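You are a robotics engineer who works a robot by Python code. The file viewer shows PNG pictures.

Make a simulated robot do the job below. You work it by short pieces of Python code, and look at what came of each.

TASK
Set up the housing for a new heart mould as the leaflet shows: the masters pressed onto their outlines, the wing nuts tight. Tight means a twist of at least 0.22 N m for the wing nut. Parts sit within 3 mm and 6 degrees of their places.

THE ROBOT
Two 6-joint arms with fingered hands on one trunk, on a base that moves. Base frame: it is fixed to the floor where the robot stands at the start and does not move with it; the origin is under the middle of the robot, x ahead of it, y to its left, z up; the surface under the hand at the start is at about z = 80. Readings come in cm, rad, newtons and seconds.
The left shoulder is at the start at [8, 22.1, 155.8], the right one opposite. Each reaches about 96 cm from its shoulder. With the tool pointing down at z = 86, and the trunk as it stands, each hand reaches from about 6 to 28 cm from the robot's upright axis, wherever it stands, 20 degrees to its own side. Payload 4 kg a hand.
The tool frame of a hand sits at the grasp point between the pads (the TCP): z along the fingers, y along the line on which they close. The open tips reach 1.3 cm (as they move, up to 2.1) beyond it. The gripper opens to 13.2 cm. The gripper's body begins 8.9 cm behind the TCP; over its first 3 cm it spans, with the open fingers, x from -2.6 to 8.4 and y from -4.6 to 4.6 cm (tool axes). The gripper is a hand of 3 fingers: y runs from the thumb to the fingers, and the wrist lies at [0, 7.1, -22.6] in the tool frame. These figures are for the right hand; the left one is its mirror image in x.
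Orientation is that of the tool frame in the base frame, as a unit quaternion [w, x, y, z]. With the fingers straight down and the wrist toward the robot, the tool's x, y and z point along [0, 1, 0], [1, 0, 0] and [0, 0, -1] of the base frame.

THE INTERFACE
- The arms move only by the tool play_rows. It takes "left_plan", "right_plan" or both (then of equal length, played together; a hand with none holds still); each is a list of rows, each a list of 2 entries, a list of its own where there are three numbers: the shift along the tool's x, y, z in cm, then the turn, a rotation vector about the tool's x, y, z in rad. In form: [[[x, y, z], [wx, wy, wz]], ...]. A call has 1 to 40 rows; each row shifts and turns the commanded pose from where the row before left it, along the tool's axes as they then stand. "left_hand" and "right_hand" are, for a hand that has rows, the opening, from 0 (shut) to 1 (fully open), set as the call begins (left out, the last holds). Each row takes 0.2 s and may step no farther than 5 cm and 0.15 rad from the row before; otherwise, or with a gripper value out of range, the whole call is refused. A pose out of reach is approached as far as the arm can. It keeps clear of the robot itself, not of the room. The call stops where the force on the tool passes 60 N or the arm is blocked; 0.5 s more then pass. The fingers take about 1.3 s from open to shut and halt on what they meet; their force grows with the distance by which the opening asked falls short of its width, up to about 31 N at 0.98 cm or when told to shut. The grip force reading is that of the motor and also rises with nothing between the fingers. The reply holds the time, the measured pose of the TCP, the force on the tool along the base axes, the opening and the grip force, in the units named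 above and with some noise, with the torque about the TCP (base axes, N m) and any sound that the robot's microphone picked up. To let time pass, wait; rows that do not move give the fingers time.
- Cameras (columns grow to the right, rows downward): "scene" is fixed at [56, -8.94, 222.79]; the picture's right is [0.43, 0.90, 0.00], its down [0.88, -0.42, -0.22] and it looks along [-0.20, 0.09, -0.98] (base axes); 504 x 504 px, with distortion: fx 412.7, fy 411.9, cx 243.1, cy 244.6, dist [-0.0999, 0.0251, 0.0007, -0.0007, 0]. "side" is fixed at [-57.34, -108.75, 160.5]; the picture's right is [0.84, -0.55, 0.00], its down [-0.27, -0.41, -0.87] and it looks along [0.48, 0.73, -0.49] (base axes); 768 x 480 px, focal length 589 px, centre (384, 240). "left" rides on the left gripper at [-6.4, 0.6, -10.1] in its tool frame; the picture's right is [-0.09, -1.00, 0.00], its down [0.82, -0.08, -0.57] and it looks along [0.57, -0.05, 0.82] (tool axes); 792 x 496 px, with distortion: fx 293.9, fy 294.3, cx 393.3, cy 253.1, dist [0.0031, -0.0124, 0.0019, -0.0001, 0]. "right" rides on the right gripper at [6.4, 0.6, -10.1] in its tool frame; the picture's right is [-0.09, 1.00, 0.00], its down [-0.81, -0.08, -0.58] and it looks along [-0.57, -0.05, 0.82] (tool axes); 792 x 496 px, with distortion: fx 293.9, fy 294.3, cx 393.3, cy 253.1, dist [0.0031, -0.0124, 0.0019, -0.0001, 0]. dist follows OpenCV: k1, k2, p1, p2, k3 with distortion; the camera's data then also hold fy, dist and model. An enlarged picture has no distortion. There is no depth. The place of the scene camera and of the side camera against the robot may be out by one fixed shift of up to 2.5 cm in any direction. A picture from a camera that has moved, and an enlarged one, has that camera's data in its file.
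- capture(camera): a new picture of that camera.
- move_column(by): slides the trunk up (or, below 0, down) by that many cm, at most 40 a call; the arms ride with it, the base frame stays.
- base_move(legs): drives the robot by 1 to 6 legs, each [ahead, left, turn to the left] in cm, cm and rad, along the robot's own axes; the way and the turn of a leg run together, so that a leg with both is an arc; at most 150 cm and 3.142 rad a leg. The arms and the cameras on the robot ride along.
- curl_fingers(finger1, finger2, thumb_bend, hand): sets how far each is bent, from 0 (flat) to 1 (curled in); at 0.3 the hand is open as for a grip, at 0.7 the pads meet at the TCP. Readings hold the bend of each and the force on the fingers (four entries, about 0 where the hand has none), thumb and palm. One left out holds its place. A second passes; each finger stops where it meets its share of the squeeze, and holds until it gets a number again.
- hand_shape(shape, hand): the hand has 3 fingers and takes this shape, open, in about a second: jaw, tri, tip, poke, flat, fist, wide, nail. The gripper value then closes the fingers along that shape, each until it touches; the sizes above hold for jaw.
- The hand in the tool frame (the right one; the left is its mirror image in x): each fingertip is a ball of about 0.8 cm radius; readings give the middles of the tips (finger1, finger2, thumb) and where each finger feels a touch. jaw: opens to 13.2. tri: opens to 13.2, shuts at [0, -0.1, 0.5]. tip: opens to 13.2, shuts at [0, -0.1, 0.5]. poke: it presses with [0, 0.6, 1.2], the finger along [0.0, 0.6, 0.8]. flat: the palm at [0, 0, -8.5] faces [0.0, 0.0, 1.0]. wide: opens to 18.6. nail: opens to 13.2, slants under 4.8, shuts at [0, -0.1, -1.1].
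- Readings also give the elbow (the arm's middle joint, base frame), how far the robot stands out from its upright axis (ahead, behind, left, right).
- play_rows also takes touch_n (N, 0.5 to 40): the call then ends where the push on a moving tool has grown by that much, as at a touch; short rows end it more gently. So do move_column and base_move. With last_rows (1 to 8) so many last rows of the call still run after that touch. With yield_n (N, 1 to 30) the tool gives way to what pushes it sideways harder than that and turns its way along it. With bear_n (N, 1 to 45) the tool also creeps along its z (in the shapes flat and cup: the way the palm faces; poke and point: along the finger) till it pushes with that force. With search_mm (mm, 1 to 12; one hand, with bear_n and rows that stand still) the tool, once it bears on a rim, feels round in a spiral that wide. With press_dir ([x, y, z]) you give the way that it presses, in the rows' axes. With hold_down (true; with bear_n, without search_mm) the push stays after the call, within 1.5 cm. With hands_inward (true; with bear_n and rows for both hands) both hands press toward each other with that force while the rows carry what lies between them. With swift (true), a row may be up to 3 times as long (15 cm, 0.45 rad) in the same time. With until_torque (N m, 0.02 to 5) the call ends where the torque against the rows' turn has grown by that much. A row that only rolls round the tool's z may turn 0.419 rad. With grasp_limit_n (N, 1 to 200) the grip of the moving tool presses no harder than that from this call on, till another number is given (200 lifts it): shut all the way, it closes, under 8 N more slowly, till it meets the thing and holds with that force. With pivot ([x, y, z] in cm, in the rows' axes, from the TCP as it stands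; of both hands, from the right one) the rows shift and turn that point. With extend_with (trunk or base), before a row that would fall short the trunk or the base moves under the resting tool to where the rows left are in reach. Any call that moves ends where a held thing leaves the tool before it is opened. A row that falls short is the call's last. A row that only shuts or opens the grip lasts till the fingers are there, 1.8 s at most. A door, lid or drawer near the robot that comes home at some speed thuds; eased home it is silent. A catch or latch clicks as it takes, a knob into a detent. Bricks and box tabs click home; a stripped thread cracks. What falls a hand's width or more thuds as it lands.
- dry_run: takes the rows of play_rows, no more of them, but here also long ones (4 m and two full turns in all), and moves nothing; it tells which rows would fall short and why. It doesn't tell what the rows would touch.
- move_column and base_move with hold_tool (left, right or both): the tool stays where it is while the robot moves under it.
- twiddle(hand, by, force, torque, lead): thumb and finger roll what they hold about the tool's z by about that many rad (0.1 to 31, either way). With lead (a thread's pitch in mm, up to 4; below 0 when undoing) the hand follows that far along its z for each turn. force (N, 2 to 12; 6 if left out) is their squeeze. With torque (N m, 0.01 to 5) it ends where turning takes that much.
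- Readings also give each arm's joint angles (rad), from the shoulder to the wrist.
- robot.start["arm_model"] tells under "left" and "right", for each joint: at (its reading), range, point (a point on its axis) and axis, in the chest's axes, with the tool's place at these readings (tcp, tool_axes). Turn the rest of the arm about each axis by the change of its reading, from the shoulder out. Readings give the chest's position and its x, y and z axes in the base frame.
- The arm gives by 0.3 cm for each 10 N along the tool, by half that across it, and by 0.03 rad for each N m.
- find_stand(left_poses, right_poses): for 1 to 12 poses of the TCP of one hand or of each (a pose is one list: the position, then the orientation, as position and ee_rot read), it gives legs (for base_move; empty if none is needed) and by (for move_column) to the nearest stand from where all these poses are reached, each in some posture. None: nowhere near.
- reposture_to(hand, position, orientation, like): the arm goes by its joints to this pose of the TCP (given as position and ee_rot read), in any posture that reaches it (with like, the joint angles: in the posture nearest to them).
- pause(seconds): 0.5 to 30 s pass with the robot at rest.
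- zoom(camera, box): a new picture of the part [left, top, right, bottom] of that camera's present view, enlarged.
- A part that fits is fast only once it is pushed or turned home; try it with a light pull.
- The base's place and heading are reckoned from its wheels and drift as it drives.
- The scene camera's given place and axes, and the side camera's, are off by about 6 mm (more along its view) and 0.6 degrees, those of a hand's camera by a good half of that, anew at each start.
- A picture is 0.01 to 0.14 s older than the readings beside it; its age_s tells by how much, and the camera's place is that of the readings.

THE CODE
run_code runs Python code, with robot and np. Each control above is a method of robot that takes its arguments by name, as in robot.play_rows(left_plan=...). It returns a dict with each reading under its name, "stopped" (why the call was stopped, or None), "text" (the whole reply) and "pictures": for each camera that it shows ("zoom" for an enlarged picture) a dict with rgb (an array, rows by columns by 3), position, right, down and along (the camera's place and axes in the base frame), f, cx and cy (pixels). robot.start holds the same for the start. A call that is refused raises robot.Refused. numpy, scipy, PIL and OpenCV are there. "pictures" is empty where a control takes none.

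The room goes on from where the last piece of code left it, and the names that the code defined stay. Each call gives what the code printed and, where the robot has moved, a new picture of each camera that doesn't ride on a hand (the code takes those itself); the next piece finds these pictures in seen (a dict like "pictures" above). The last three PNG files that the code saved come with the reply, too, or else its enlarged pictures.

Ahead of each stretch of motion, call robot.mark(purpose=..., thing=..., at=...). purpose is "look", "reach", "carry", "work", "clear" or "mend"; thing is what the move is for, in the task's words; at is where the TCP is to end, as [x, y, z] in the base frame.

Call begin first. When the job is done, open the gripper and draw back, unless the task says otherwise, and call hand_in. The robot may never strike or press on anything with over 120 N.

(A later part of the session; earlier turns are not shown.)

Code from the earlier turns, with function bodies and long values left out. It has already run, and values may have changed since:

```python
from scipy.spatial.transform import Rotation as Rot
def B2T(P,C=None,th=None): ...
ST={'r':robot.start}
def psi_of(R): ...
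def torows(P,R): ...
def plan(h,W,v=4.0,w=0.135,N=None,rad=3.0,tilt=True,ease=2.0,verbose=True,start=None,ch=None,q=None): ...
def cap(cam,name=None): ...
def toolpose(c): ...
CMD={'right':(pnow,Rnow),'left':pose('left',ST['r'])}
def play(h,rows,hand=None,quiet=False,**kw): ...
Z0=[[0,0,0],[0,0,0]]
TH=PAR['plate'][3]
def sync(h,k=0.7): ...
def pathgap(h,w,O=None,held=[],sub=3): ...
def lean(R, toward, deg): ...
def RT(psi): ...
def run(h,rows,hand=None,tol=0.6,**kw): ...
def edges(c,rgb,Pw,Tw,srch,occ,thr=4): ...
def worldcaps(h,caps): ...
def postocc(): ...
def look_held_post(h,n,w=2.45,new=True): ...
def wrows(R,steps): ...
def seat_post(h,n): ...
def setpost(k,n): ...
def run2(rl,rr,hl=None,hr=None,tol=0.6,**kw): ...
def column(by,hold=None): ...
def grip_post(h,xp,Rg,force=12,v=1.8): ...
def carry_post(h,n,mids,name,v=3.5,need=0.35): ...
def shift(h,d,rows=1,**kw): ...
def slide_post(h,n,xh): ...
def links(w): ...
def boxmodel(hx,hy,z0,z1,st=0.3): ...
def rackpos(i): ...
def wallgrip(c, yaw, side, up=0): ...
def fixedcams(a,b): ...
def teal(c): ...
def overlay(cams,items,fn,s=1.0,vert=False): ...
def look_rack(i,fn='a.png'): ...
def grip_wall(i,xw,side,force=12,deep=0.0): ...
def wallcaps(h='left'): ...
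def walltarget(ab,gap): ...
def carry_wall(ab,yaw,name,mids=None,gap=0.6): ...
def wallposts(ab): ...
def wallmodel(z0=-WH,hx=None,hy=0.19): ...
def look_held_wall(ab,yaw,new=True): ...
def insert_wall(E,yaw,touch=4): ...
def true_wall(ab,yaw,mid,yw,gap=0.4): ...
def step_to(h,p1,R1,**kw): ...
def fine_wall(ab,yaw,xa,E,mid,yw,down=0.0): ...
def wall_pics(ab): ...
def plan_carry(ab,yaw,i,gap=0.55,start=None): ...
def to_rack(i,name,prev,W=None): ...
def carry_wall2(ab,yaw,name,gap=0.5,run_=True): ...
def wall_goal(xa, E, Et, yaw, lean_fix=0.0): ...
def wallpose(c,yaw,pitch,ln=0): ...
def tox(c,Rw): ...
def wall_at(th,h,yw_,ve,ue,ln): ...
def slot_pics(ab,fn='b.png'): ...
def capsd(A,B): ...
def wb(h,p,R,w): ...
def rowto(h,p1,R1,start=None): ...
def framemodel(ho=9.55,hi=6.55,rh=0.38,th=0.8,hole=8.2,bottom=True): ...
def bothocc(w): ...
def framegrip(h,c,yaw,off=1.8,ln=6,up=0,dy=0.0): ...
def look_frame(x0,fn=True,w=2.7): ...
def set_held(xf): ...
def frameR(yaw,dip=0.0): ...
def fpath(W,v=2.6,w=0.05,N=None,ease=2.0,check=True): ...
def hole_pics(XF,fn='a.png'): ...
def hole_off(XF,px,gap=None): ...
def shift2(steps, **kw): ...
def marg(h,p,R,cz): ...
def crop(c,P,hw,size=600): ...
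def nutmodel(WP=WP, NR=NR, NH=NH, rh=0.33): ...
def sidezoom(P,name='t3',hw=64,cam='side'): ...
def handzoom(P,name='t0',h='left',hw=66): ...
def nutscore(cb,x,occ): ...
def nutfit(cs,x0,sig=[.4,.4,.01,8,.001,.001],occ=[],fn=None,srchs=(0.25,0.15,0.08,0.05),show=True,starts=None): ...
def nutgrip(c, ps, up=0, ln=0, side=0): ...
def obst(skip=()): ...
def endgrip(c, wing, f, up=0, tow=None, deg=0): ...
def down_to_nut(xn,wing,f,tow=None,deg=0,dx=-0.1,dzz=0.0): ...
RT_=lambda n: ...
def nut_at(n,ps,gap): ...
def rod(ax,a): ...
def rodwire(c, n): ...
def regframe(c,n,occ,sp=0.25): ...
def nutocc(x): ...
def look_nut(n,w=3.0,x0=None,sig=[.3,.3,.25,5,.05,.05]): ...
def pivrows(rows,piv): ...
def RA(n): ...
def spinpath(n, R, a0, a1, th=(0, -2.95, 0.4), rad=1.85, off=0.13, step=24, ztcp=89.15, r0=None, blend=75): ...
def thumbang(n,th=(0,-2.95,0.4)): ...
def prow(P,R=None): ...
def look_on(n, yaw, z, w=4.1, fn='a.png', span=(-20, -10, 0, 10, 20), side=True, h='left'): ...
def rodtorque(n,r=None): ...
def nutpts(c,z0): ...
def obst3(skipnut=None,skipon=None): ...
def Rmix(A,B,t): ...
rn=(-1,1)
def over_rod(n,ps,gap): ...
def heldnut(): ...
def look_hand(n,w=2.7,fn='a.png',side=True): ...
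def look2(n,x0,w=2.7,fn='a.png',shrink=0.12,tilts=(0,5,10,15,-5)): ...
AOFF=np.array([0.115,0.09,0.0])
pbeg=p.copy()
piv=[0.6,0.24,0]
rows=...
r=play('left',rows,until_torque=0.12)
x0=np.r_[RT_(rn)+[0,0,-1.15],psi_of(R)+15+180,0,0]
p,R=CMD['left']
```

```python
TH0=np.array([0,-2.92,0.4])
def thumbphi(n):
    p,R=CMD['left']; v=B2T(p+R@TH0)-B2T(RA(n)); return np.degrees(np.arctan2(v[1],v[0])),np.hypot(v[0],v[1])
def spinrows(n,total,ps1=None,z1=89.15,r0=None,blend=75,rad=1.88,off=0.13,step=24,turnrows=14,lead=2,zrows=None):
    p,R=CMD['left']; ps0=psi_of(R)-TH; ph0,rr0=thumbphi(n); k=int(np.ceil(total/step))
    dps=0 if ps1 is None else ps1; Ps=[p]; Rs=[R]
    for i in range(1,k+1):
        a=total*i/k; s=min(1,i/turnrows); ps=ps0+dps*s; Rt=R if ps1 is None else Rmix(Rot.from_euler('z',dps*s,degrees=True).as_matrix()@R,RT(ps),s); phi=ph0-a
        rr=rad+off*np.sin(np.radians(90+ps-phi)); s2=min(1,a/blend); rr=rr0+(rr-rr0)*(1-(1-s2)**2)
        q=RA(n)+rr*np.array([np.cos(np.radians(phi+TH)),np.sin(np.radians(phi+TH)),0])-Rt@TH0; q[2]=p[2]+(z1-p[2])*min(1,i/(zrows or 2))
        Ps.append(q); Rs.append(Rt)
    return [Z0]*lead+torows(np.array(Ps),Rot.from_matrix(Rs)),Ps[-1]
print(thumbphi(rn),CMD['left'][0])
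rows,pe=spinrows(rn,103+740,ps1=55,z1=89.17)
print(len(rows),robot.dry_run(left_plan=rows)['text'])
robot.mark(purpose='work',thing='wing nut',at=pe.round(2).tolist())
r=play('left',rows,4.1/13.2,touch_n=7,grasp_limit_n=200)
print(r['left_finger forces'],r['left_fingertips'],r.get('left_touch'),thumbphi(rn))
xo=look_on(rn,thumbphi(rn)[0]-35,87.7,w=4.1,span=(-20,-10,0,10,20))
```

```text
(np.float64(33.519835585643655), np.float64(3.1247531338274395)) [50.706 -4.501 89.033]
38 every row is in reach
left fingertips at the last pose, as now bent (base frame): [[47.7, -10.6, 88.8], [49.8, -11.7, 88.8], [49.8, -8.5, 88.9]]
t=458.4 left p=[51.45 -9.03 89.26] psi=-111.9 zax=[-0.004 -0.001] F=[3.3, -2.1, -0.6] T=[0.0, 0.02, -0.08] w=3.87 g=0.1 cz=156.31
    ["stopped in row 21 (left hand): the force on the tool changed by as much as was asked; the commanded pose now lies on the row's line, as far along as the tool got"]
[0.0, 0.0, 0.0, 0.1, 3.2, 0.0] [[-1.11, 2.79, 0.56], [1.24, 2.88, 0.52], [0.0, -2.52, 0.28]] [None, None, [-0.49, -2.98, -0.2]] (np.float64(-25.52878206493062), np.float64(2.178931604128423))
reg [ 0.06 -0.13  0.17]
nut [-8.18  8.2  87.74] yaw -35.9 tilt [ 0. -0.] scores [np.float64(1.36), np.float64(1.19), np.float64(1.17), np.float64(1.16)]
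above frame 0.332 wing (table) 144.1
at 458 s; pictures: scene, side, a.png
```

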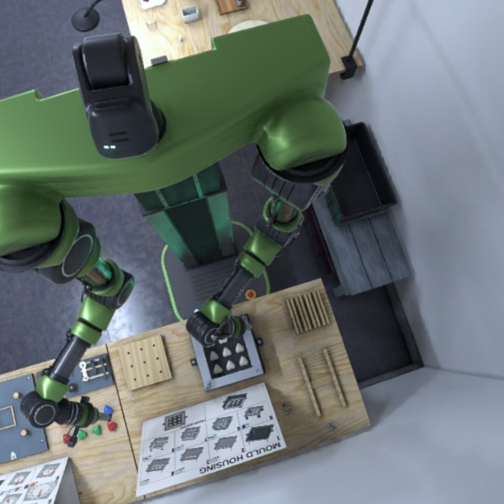

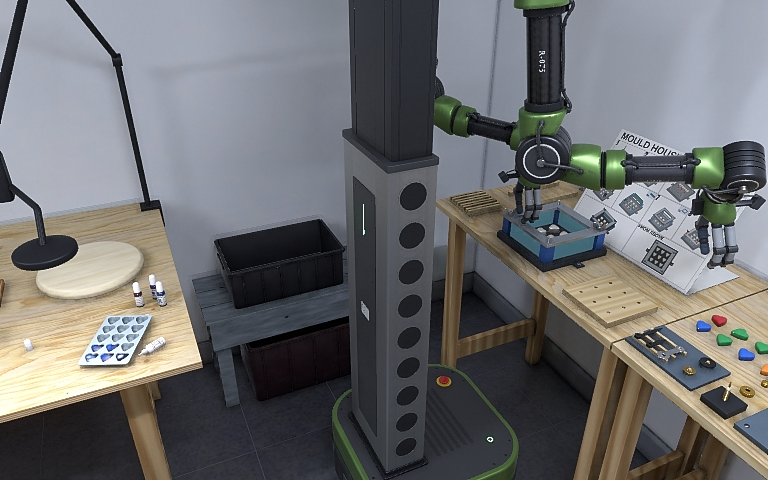

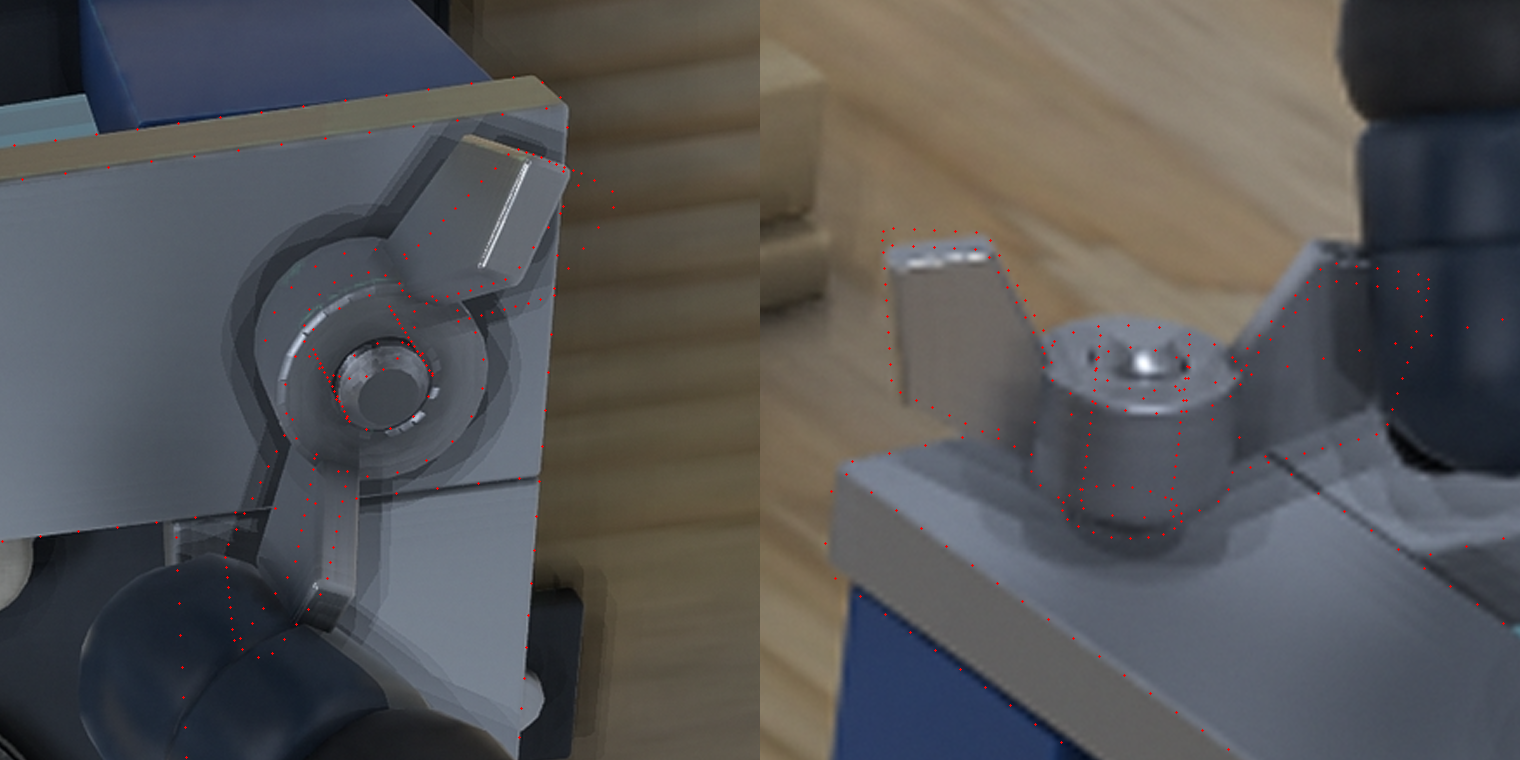

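```python
xo=look_on(rn,-22,87.8,w=3.8,span=(-6,0,6))
x0=xo.copy()
xh,dn,dreg=look2(rn,x0,w=3.8,tilts=(1,4),fn='b.png')
print(ST['r']['text'])
```

```text
reg [ 0.06 -0.13  0.17]
nut [-8.21  8.17 87.81] yaw -24.3 tilt [-0. -0.] scores [np.float64(1.78), np.float64(1.77), np.float64(1.56)]
above frame 0.403 wing (table) 155.7
reg [ 0.06 -0.13  0.17]
nut [-8.21  8.11 87.81] yaw -25.4 tilt [-2.7  0.6] scores [np.float64(1.88), np.float64(1.88), np.float64(1.87), np.float64(1.87)]
nut minus rod tip: base [-0.03  -0.079 -1.146] tool [0.005 0.083 1.146] axis in tool [-0.011 -0.046 -0.999]
t: 458.4
left_position: [51.45, -9.03, 89.26]
left_ee_rot: [0.001, 0.982, -0.19, -0.002]
left_contact_force: [3.3, -2.1, -0.6]
left_wrist_torque: [0.0, 0.02, -0.08]
left_width: 3.87
left_finger_force: 0.1
left_shape: jaw
left_bend: [0.58, 0.58, 0.59]
left_finger forces: [0.0, 0.0, 0.0, 0.1, 3.2, 0.0]
left_fingertips: [[-1.11, 2.79, 0.56], [1.24, 2.88, 0.52], [0.0, -2.52, 0.28]]
left_touch: [-, -, [-0.49, -2.98, -0.2]]
left_joint angles: [-0.935, -0.11, 0.0, 1.595, -0.55, -1.92, -0.951]
left_elbow: [32.7, 14.16, 118.7]
right_position: [57.02, -56.08, 97.81]
right_ee_rot: [0.029, 0.953, -0.292, 0.08]
right_contact_force: [0.0, -0.3, 0.7]
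right_wrist_torque: [-0.03, 0.0, 0.06]
right_width: 3.68
right_finger_force: 0.0
right_shape: tip
right_bend: [0.59, 0.59, 0.59]
right_finger forces: [0.0, 0.0, 0.1, 0.1, 0.0, 0.0]
right_fingertips: [[1.27, 2.64, 0.53], [-1.17, 2.64, 0.52], [-0.01, -2.64, 0.39]]
right_joint angles: [0.768, -0.012, 0.0, 1.737, 0.717, -1.761, 1.321]
right_elbow: [29.0, -32.33, 118.73]
left joints allow a turn about the tool's z of: [1.92, -0.175]
trunk travel left (down, up): [-81.5, 2.5]
robot x, y, heading: [22.06, -6.75, -0.141]
stands out: [48.0, 29.0, 31.9, 55.1]
chest position: [22.13, -6.94, 156.31]
chest axes: [[0.99, -0.1414, -0.0013], [0.1414, 0.99, 0.001], [0.0011, -0.0011, 1.0]]
stopped in row 21 (left hand): the force on the tool changed by as much as was asked; the commanded pose now lies on the row's line, as far along as the tool got
at 458 s; pictures: a.png, b.png
```

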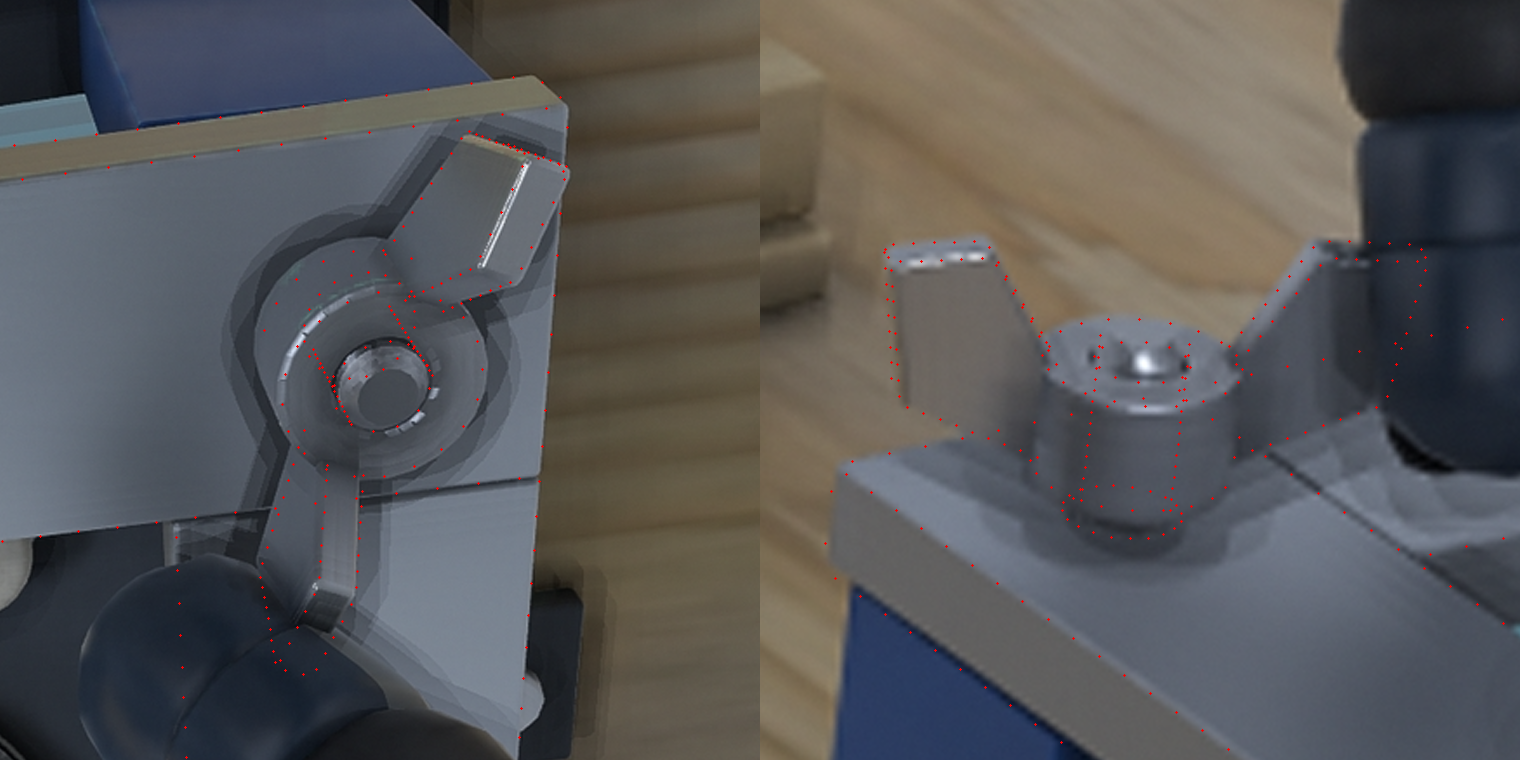

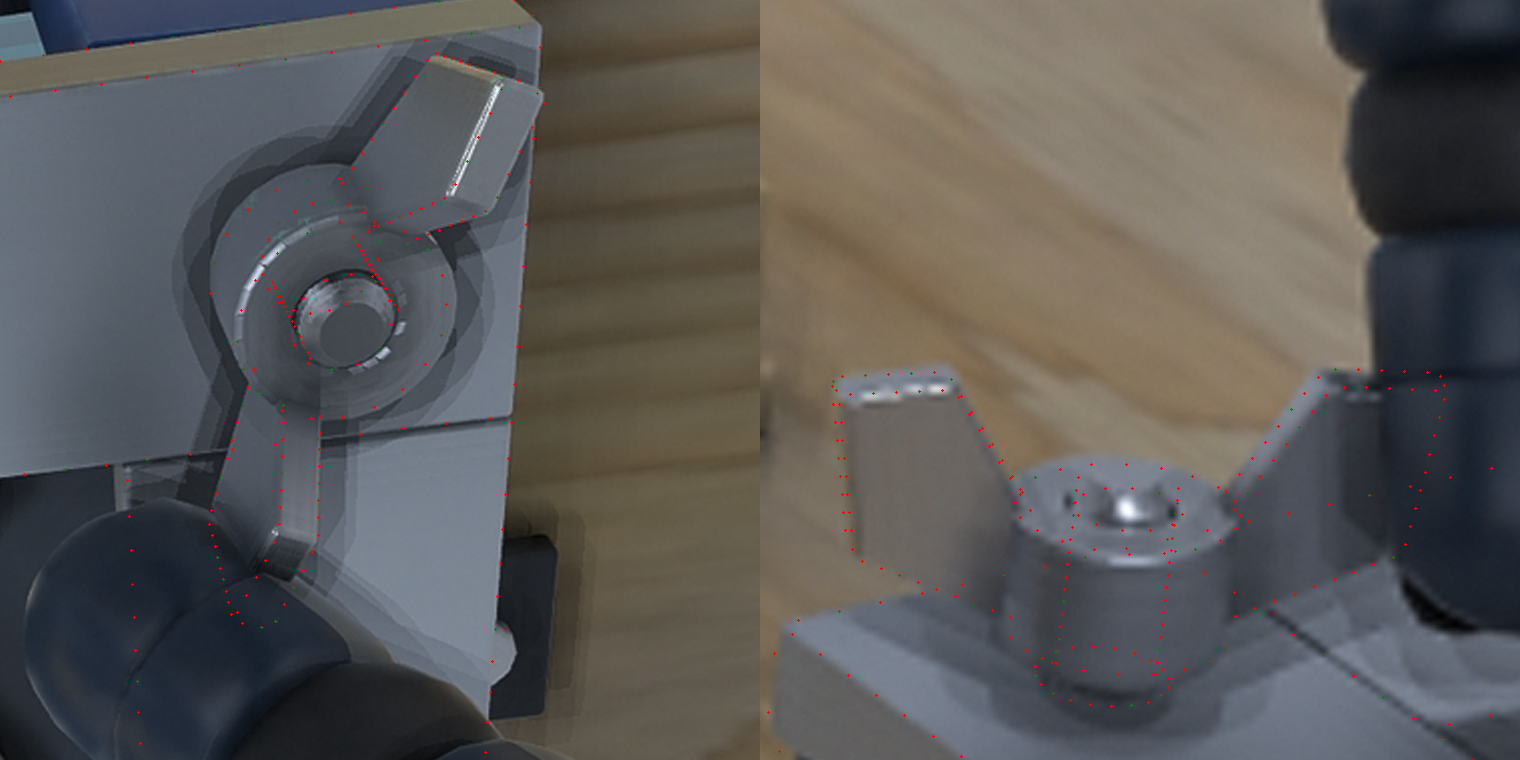

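```python
RFIX={(-1,1):np.array([-0.08,0.05,0])}
def RA(n): return RT_(n)+AOFF+RFIX.get(tuple(n),0)
print(thumbphi(rn))
rows,pe=spinrows(rn,145+400,z1=89.12,rad=1.64,off=0.08,blend=100,lead=0)
print(len(rows),robot.dry_run(left_plan=rows)['text'])
robot.mark(purpose='work',thing='wing nut',at=pe.round(2).tolist())
r=play('left',rows,touch_n=9)
print(r['left_finger forces'],r['left_fingertips'],r.get('left_touch'),thumbphi(rn))
xo=look_on(rn,thumbphi(rn)[0]-35,87.7,w=4.1,span=(-30,-20,-10,0,10,20,30))
```

```text
(np.float64(-25.431290982244207), np.float64(2.273195380224752))
23 every row is in reach
left fingertips at the last pose, as now bent (base frame): [[46.1, -8.7, 88.6], [48.3, -9.6, 88.6], [49.1, -4.2, 88.8]]
t=459.6 left p=[51.11 -9.61 89.44] psi=-112.5 zax=[ 0.002 -0.009] F=[2.3, -4.2, -1.2] T=[-0.02, 0.0, -0.13] w=4.04 g=0.0 cz=156.35
    ["stopped in row 2 (left hand): the force on the tool changed by as much as was asked; the commanded pose now lies on the row's line, as far along as the tool got"]
[0.2, 0.0, 0.0, 0.0, 3.6, 0.0] [[-1.11, 2.79, 0.56], [1.24, 2.88, 0.52], [0.03, -2.8, 0.41]] [None, None, [-0.54, -3.3, -0.08]] (np.float64(-42.25791813203454), np.float64(2.4748070476355615))
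reg [ 0.04 -0.05  0.14]
nut [-8.2   8.18 87.78] yaw -40.7 tilt [-0. -0.] scores [np.float64(1.9), np.float64(1.36), np.float64(1.16), np.float64(1.16)]
above frame 0.367 wing (table) 139.3
at 460 s; pictures: scene, side, a.png
```

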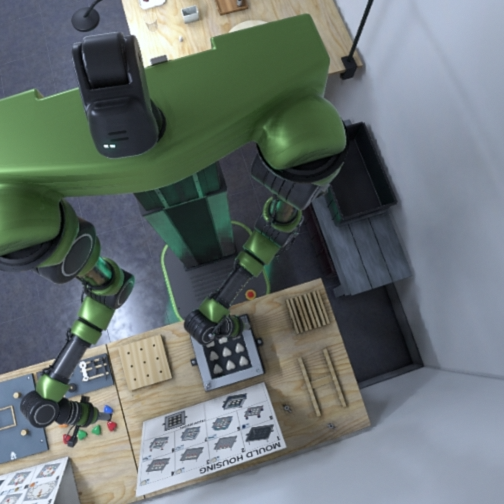

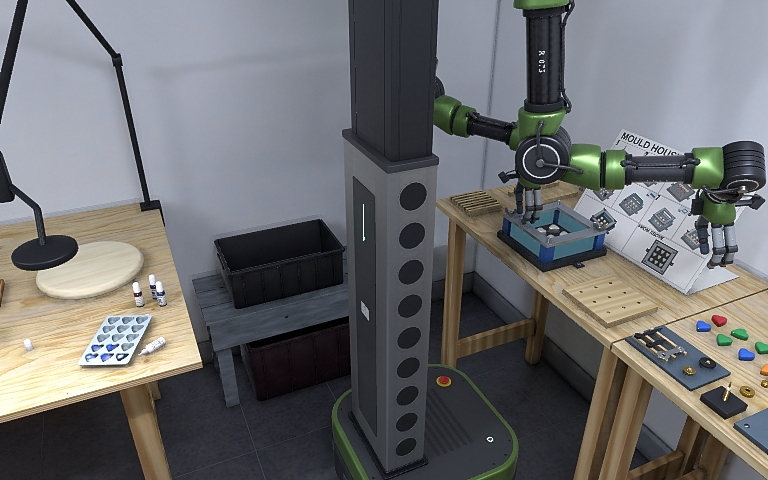

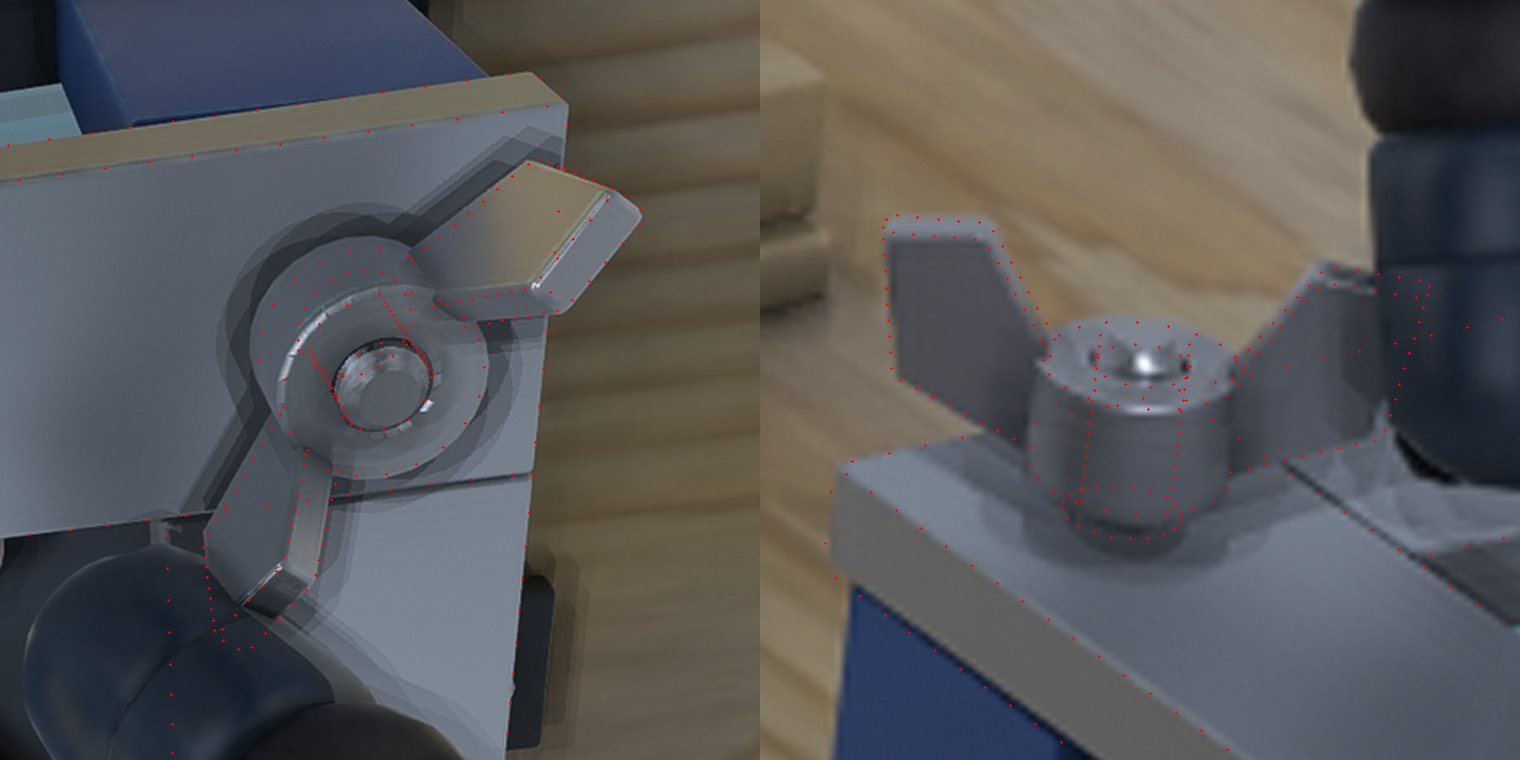

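```python
def polarrows(n,AR,z1,zrows=3):
    p,R=CMD['left']; Ps=[p]
    for i,(a,rr) in enumerate(AR):
        q=RA(n)+R@(np.array([rr*np.cos(np.radians(a)),rr*np.sin(np.radians(a)),0])-TH0*[1,1,0]); q[2]=p[2]+(z1-p[2])*min(1,(i+1)/zrows); Ps.append(q)
    return [[(R.T@(Ps[i+1]-Ps[i])).tolist(),[0,0,0]] for i in range(len(AR))],Ps[-1]
def circ(a0,a1,rad=1.64,off=0.08,step=25):
    k=int(np.ceil((a1-a0)/step)); return [(a,rad+off*np.sin(np.radians(a))) for a in np.linspace(a0,a1,k+1)[1:]]
AR=[(30,2.95),(42,3.2),(56,3.15),(73,2.7),(92,2.15),(115,1.82)]+circ(115,160+420)
rows,pe=polarrows(rn,AR,89.1,zrows=6)
print(len(rows),robot.dry_run(left_plan=rows)['text'])
robot.mark(purpose='work',thing='wing nut',at=pe.round(2).tolist())
r=play('left',rows,touch_n=10)
print(r['left_finger forces'],r['left_fingertips'],r.get('left_touch'),thumbphi(rn))
xo=look_on(rn,thumbphi(rn)[0]-35,87.7,w=4.1,span=(-30,-20,-10,0,10,20,30))
```

```text
25 every row is in reach
left fingertips at the last pose, as now bent (base frame): [[46.6, -8.2, 88.6], [48.8, -9.1, 88.6], [49.8, -3.5, 88.6]]
t=467.4 left p=[48.77 -6.13 89.07] psi=-112.1 zax=[-0.001 -0.006] F=[-2.2, 0.5, 0.8] T=[0.01, 0.04, 0.05] w=4.34 g=0.0 cz=156.31
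[0.0, 0.1, 0.0, 0.1, 2.0, 0.0] [[-1.11, 2.79, 0.56], [1.24, 2.88, 0.52], [-0.02, -3.22, 0.4]] [None, None, [0.68, -3.36, 0.0]] (np.float64(126.5380106322608), np.float64(1.5857171782782054))
reg [-0.1   0.23 -0.05]
nut [-8.2   8.22 87.66] yaw 93.6 tilt [-0.  0.] scores [np.float64(1.81), np.float64(1.67), np.float64(1.48), np.float64(1.35)]
above frame 0.245 wing (table) 93.6
at 467 s; pictures: scene, side, a.png
```

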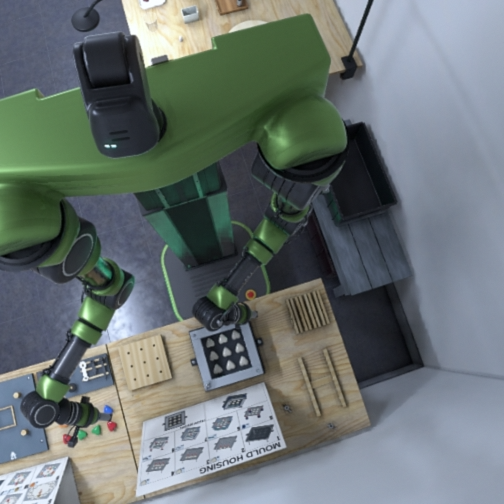

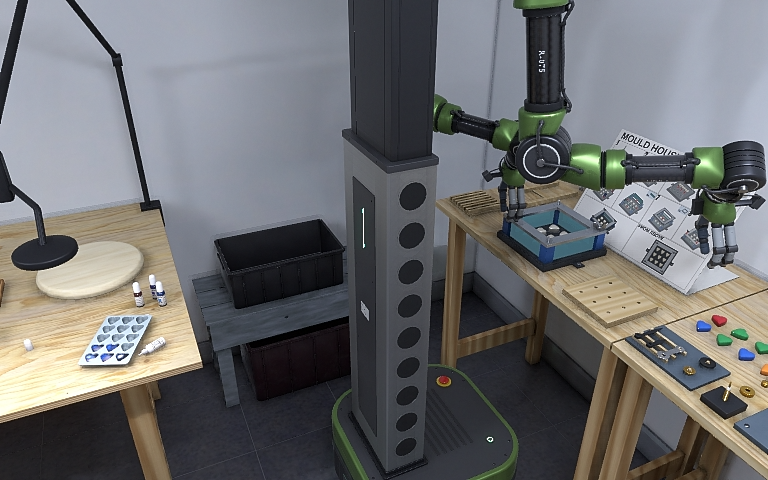

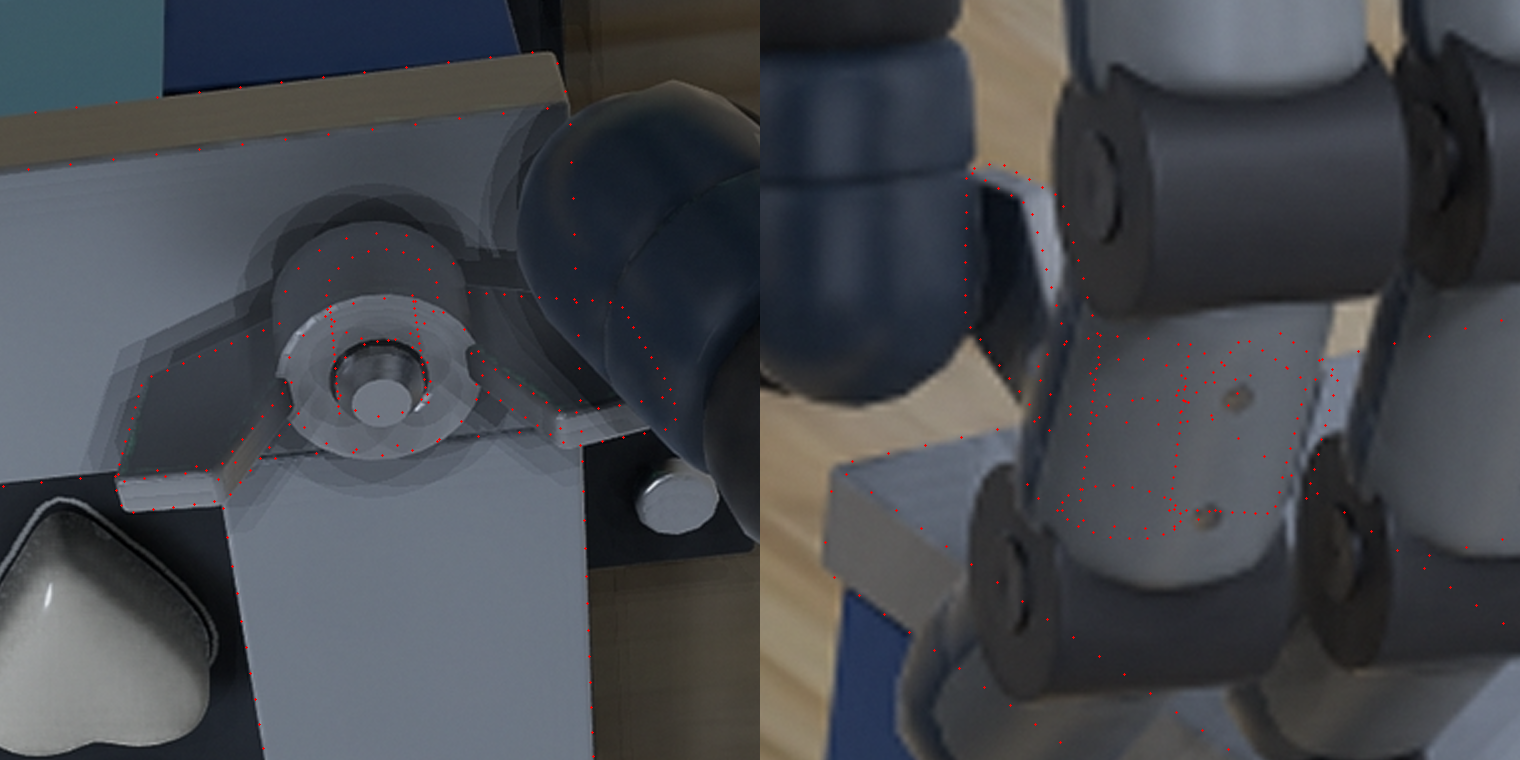

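```python
print(CMD['left'][0],[toolpose(cap('left'))[0].round(2) for _ in range(2)])
p,R=CMD['left']; CMD['left']=(p+np.array([-0.08,0.18,0]),R)
ph_,r_=thumbphi(rn); a0=90+psi_of(R)-TH-ph_; print(a0,r_)
AR=circ(a0,a0+39*25,rad=1.62,off=0.1)
rows,pe=polarrows(rn,AR,89.05,zrows=10)
print(len(rows),robot.dry_run(left_plan=rows)['text'])
robot.mark(purpose='work',thing='wing nut',at=pe.round(2).tolist())
r=play('left',rows,touch_n=8.5)
print(r['left_finger forces'],r['left_fingertips'],r.get('left_touch'),thumbphi(rn))
xo=look_on(rn,thumbphi(rn)[0]-45,87.43,w=4.1,span=(-40,-30,-20,-10,0,10,20,30))
```

```text
[48.779 -6.365 89.1  ] [array([48.64, -6.1 , 88.95]), array([48.64, -6.1 , 88.95])]
-139.58175590808725 1.782319324738921
39 every row is in reach
left fingertips at the last pose, as now bent (base frame): [[46.2, -11.0, 88.5], [48.4, -11.9, 88.5], [49.6, -5.9, 88.6]]
t=478.7 left p=[50.07 -9.41 89.17] psi=-112.4 zax=[ 0.011 -0.006] F=[0.6, -0.9, -0.1] T=[0.0, -0.02, 0.0] w=3.62 g=0.0 cz=156.31
    ["stopped in row 39 (left hand): the force on the tool changed by as much as was asked; the commanded pose now lies on the row's line, as far along as the tool got"]
[0.0, 0.1, 0.0, 0.0, 1.0, 0.1] [[-1.11, 2.79, 0.56], [1.24, 2.88, 0.52], [-0.06, -2.41, 0.35]] [None, None, [-0.84, -2.53, 0.21]] (np.float64(-62.52497300460782), np.float64(1.7377341490035971))
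reg [-0.02 -0.05  0.14]
nut [-8.21  8.19 87.43] yaw -99.4 tilt [-0.  0.] scores [np.float64(1.66), np.float64(1.4), np.float64(1.29), np.float64(1.29)]
above frame 0.023 wing (table) 80.6
at 479 s; pictures: scene, side, a.png
```

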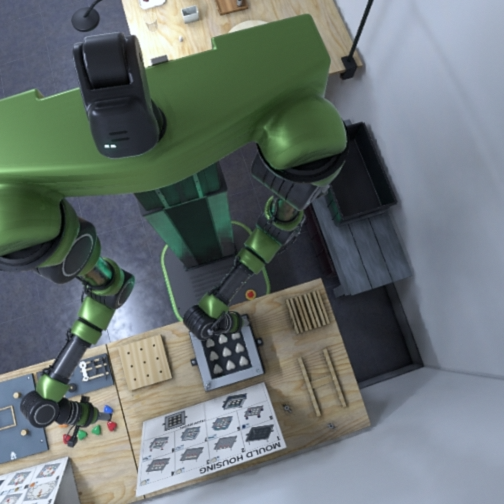

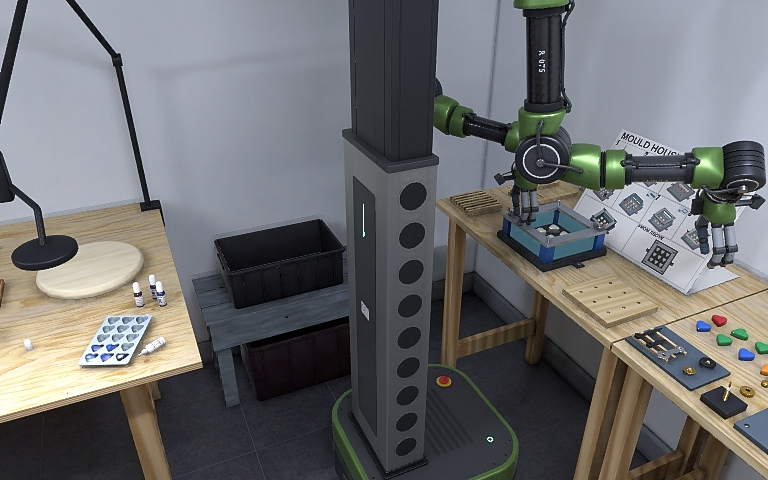

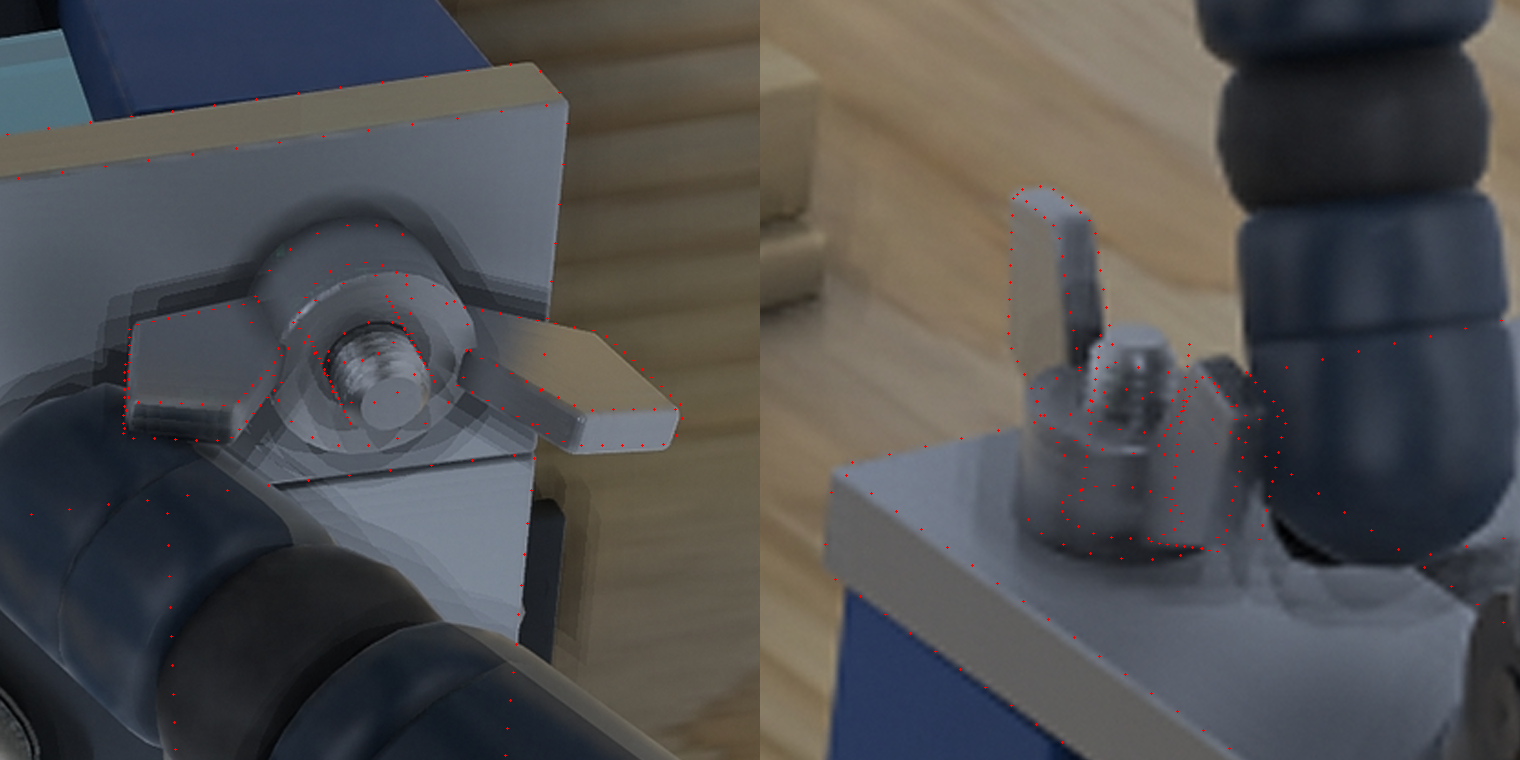

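```python
p,R=CMD['left']; piv=np.array([0.6,-0.03,0]); ax=RA(rn)*[1,1,0]
wingt=80.6-180; ps_s=wingt+19.5
Rs=lean(RT(ps_s),133,5.0)
def at_axis(Rt,rel,z):  # TCP at tool offset rel from the rod axis
    q=ax+RT(psi_of(Rt)-TH)@np.array([rel[0],rel[1],0.]); q[2]=z; return q
pend=np.r_[ax[:2],88.65]-Rs@np.array([0.6,-0.03,0.45])+[0,0,0.05]
W=[(at_axis(R,(1.75,3.3),89.2),Rmix(R,Rs,0.1),0.7),(at_axis(R,(1.6,0.4),89.3),Rmix(R,Rs,0.6),1.0),(pend,Rs)]
rows=plan('left',W,v=1.5,w=0.1,tilt=False,ease=1.0); print(len(rows),pend)
P_,R_,_=ST['path_left']
Ow={'wing':np.array([RT_(rn)+AOFF+[s*np.cos(np.radians(wingt+TH)),s*np.sin(np.radians(wingt+TH)),z-1.55-0.12] for s in(-1.8,-1.5,-1.15,1.15,1.5,1.8) for z in(0.8,1.2,1.65)]),'rod':RA(rn)[None]-[0,0,0.2]}
print(pathgap('left',5.0,Ow))
print(robot.dry_run(left_plan=rows)['text'])
```

```text
left rows 6 tilt 0.0 margins [0.89 0.94 0.87 2.32 0.02 2.09] ikerr 0.01 maxdq 0.09
6 [50.005 -5.081 89.122]
{'wing': (0.11, 3.7), 'rod': (0.52, 0.0)}
every row is in reach
left fingertips at the last pose, as now bent (base frame): [[48.9, -7.8, 88.8], [51.3, -7.8, 88.9], [50.0, -2.6, 88.6]]
at 479 s; pictures: scene, side
```

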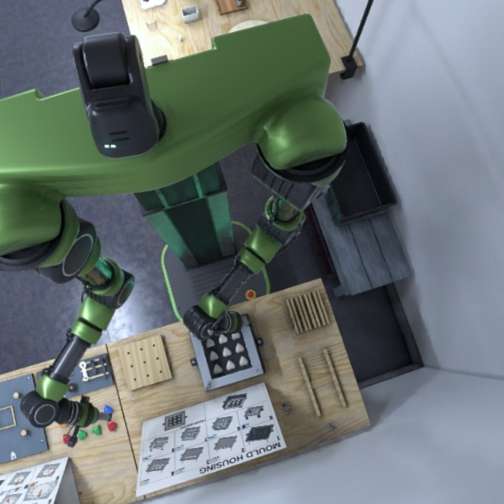

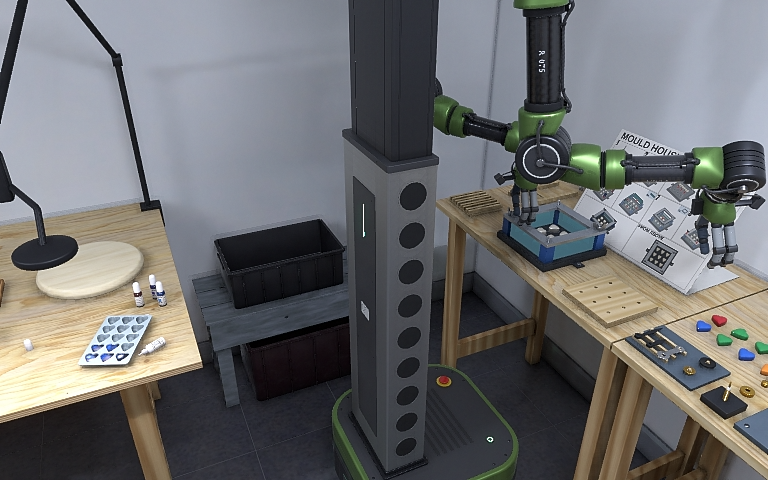

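```python
W=[(at_axis(R,(1.85,3.2),89.25),Rmix(R,Rs,0.1),0.7),(at_axis(R,(1.75,0.0),89.35),Rmix(R,Rs,0.55),0.9),(pend+[0,0,0.03],Rs)]
rows=plan('left',W,v=1.4,w=0.1,tilt=False,ease=1.0); print(len(rows),pathgap('left',5.2,Ow))
robot.mark(purpose='reach',thing='wing nut',at=pend.round(2).tolist())
r=run('left',rows,5.2/13.2,touch_n=6); sync('left')
print(r['left_finger forces'],r['left_fingertips'])
xo=look_on(rn,80.6,87.42,w=5.2,span=(-6,0,6))
p,R=CMD['left']; print('rod in tool',(R.T@(np.r_[RA(rn)[:2],88.65]-p)).round(2))
```

```text
left rows 6 tilt 0.0 margins [0.89 0.94 0.87 2.32 0.02 2.09] ikerr 0.01 maxdq 0.11
6 {'wing': (0.25, 0.0), 'rod': (0.49, 0.0)}
t=481.7 left p=[50.06 -4.88 89.24] psi=-88.8 zax=[ 0.047 -0.069] F=[0.7, 0.1, 0.8] T=[-0.01, 0.02, 0.0] w=5.25 g=0.1 cz=156.29
[0.0, 0.1, 0.1, 0.0, 0.0, 0.0] [[-1.24, 3.38, 0.48], [1.27, 3.43, 0.47], [-0.04, -3.51, 0.4]]
reg [0.14 0.03 0.08]
nut [-8.24  8.18 87.49] yaw 79.4 tilt [-0.  0.] scores [np.float64(1.79), np.float64(1.78), np.float64(1.77)]
above frame 0.081 wing (table) 79.4
rod in tool [0.6  0.09 0.54]
at 482 s; pictures: scene, side, a.png
```

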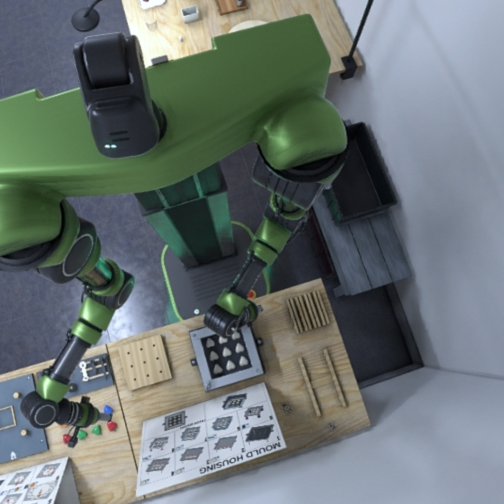

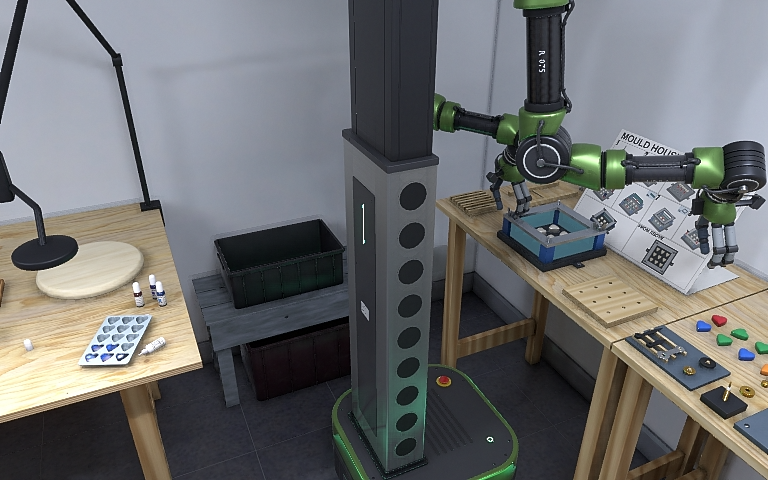

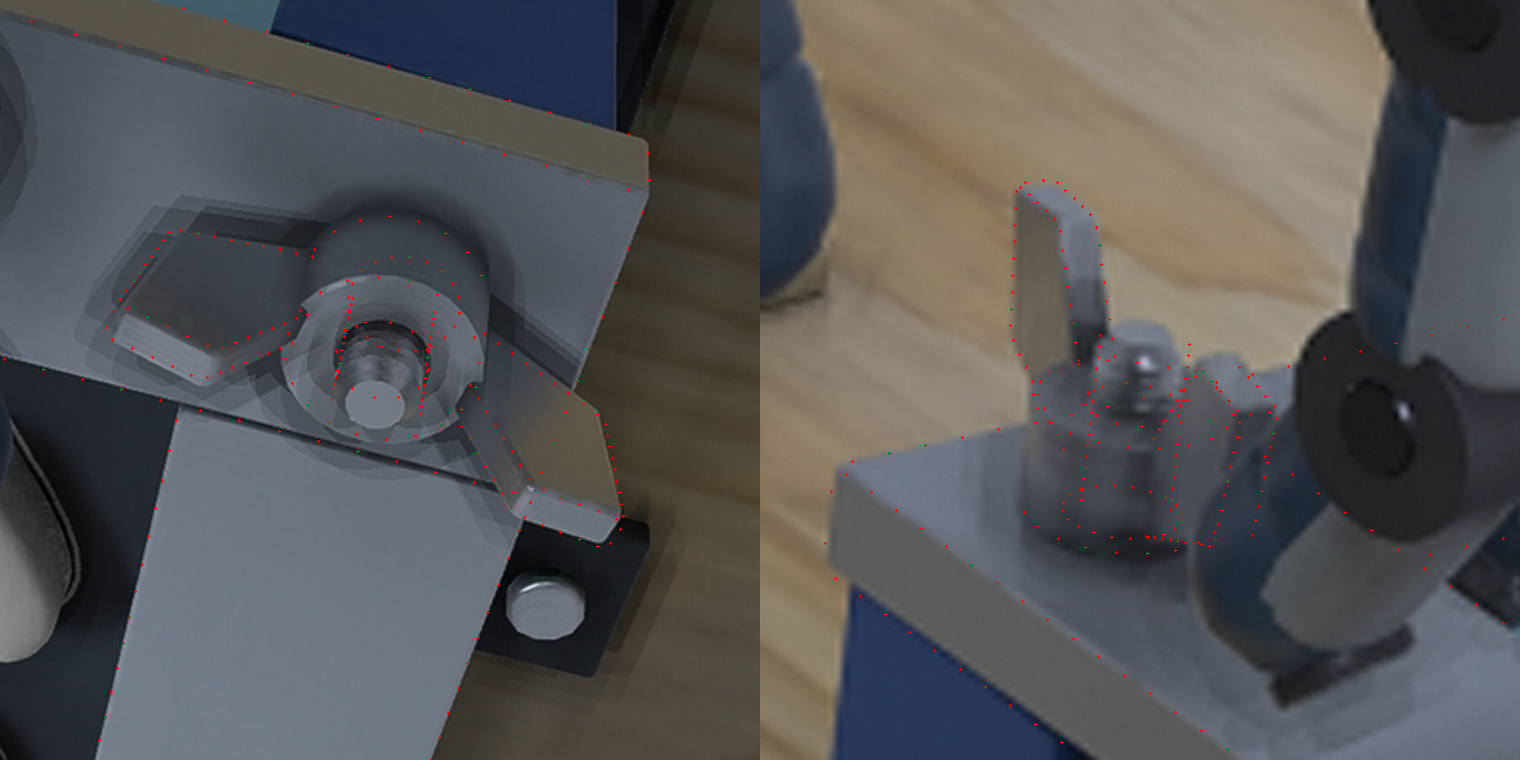

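```python
def spanrows(n,f,total,dreg=(0,0,0),step=0.06,zc=88.6,lead=3,unlean=10,leanto=None):
    p,R=CMD['left']; c=np.r_[(RA(n)-np.array(dreg))[:2],zc]; t1=np.array([0.6*f,-0.03,0.45]); t0=R.T@(c-p); ps0=psi_of(R)-TH
    k=int(round(np.radians(total)/step)); Ps=[p]; Rs=[R]; L=Rot.from_matrix(R@RT(ps0).T).as_rotvec()
    for i in range(1,k+1):
        ps=ps0-np.degrees(step*i); s=min(1,i/unlean); Rt=Rot.from_rotvec(L*(1-s)).as_matrix()@RT(ps); t=t0+(t1-t0)*min(1,i/3)
        if leanto: Rt=lean(Rt,leanto[0],leanto[1]*max(0,(i-unlean)/(k-unlean)))
        Ps.append(c-Rt@t); Rs.append(Rt)
    return [Z0]*lead+torows(np.array(Ps),Rot.from_matrix(Rs)),Ps[-1]
rows,pe=spanrows(rn,1,120,dreg=(0.09,0.02,0))
print(len(rows),robot.dry_run(left_plan=rows)['text'].split('\n')[0])
robot.mark(purpose='work',thing='wing nut',at=pe.round(2).tolist())
r=play('left',rows,1.6/13.2,until_torque=0.29)
print(r['left_finger forces'],r['left_fingertips'],r.get('left_touch'),'torque about rod',rodtorque(rn))
xo=look_on(rn,psi_of(CMD['left'][1])-TH-10,87.41,w=1.6,span=(-10,0,10))
```

```text
38 every row is in reach
t=491.9 left p=[50.94 -4.6  89.08] psi=156.4 zax=[-0.005 -0.003] F=[-1.0, -0.6, -0.7] T=[-0.01, 0.0, 0.1] w=1.69 g=0.1 cz=156.29
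    ['stopped in row 38 (left hand): the torque grew by the amount asked; the commanded pose is now the measured one']
[0.0, 4.2, 0.1, 0.1, 3.2, 0.1] [[-1.26, 1.66, 0.52], [1.22, 1.59, 0.47], [0.07, -1.66, 0.41]] [None, [0.58, 1.45, 0.53], [0.72, -1.73, 0.34]] torque about rod 0.10280354844660365
reg [-0.01  0.03  0.11]
nut [-8.29  8.18 87.46] yaw 158.8 tilt [ 0. -0.] scores [np.float64(1.95), np.float64(1.91), np.float64(1.65)]
above frame 0.048 wing (table) 158.8
at 492 s; pictures: scene, side, a.png
```

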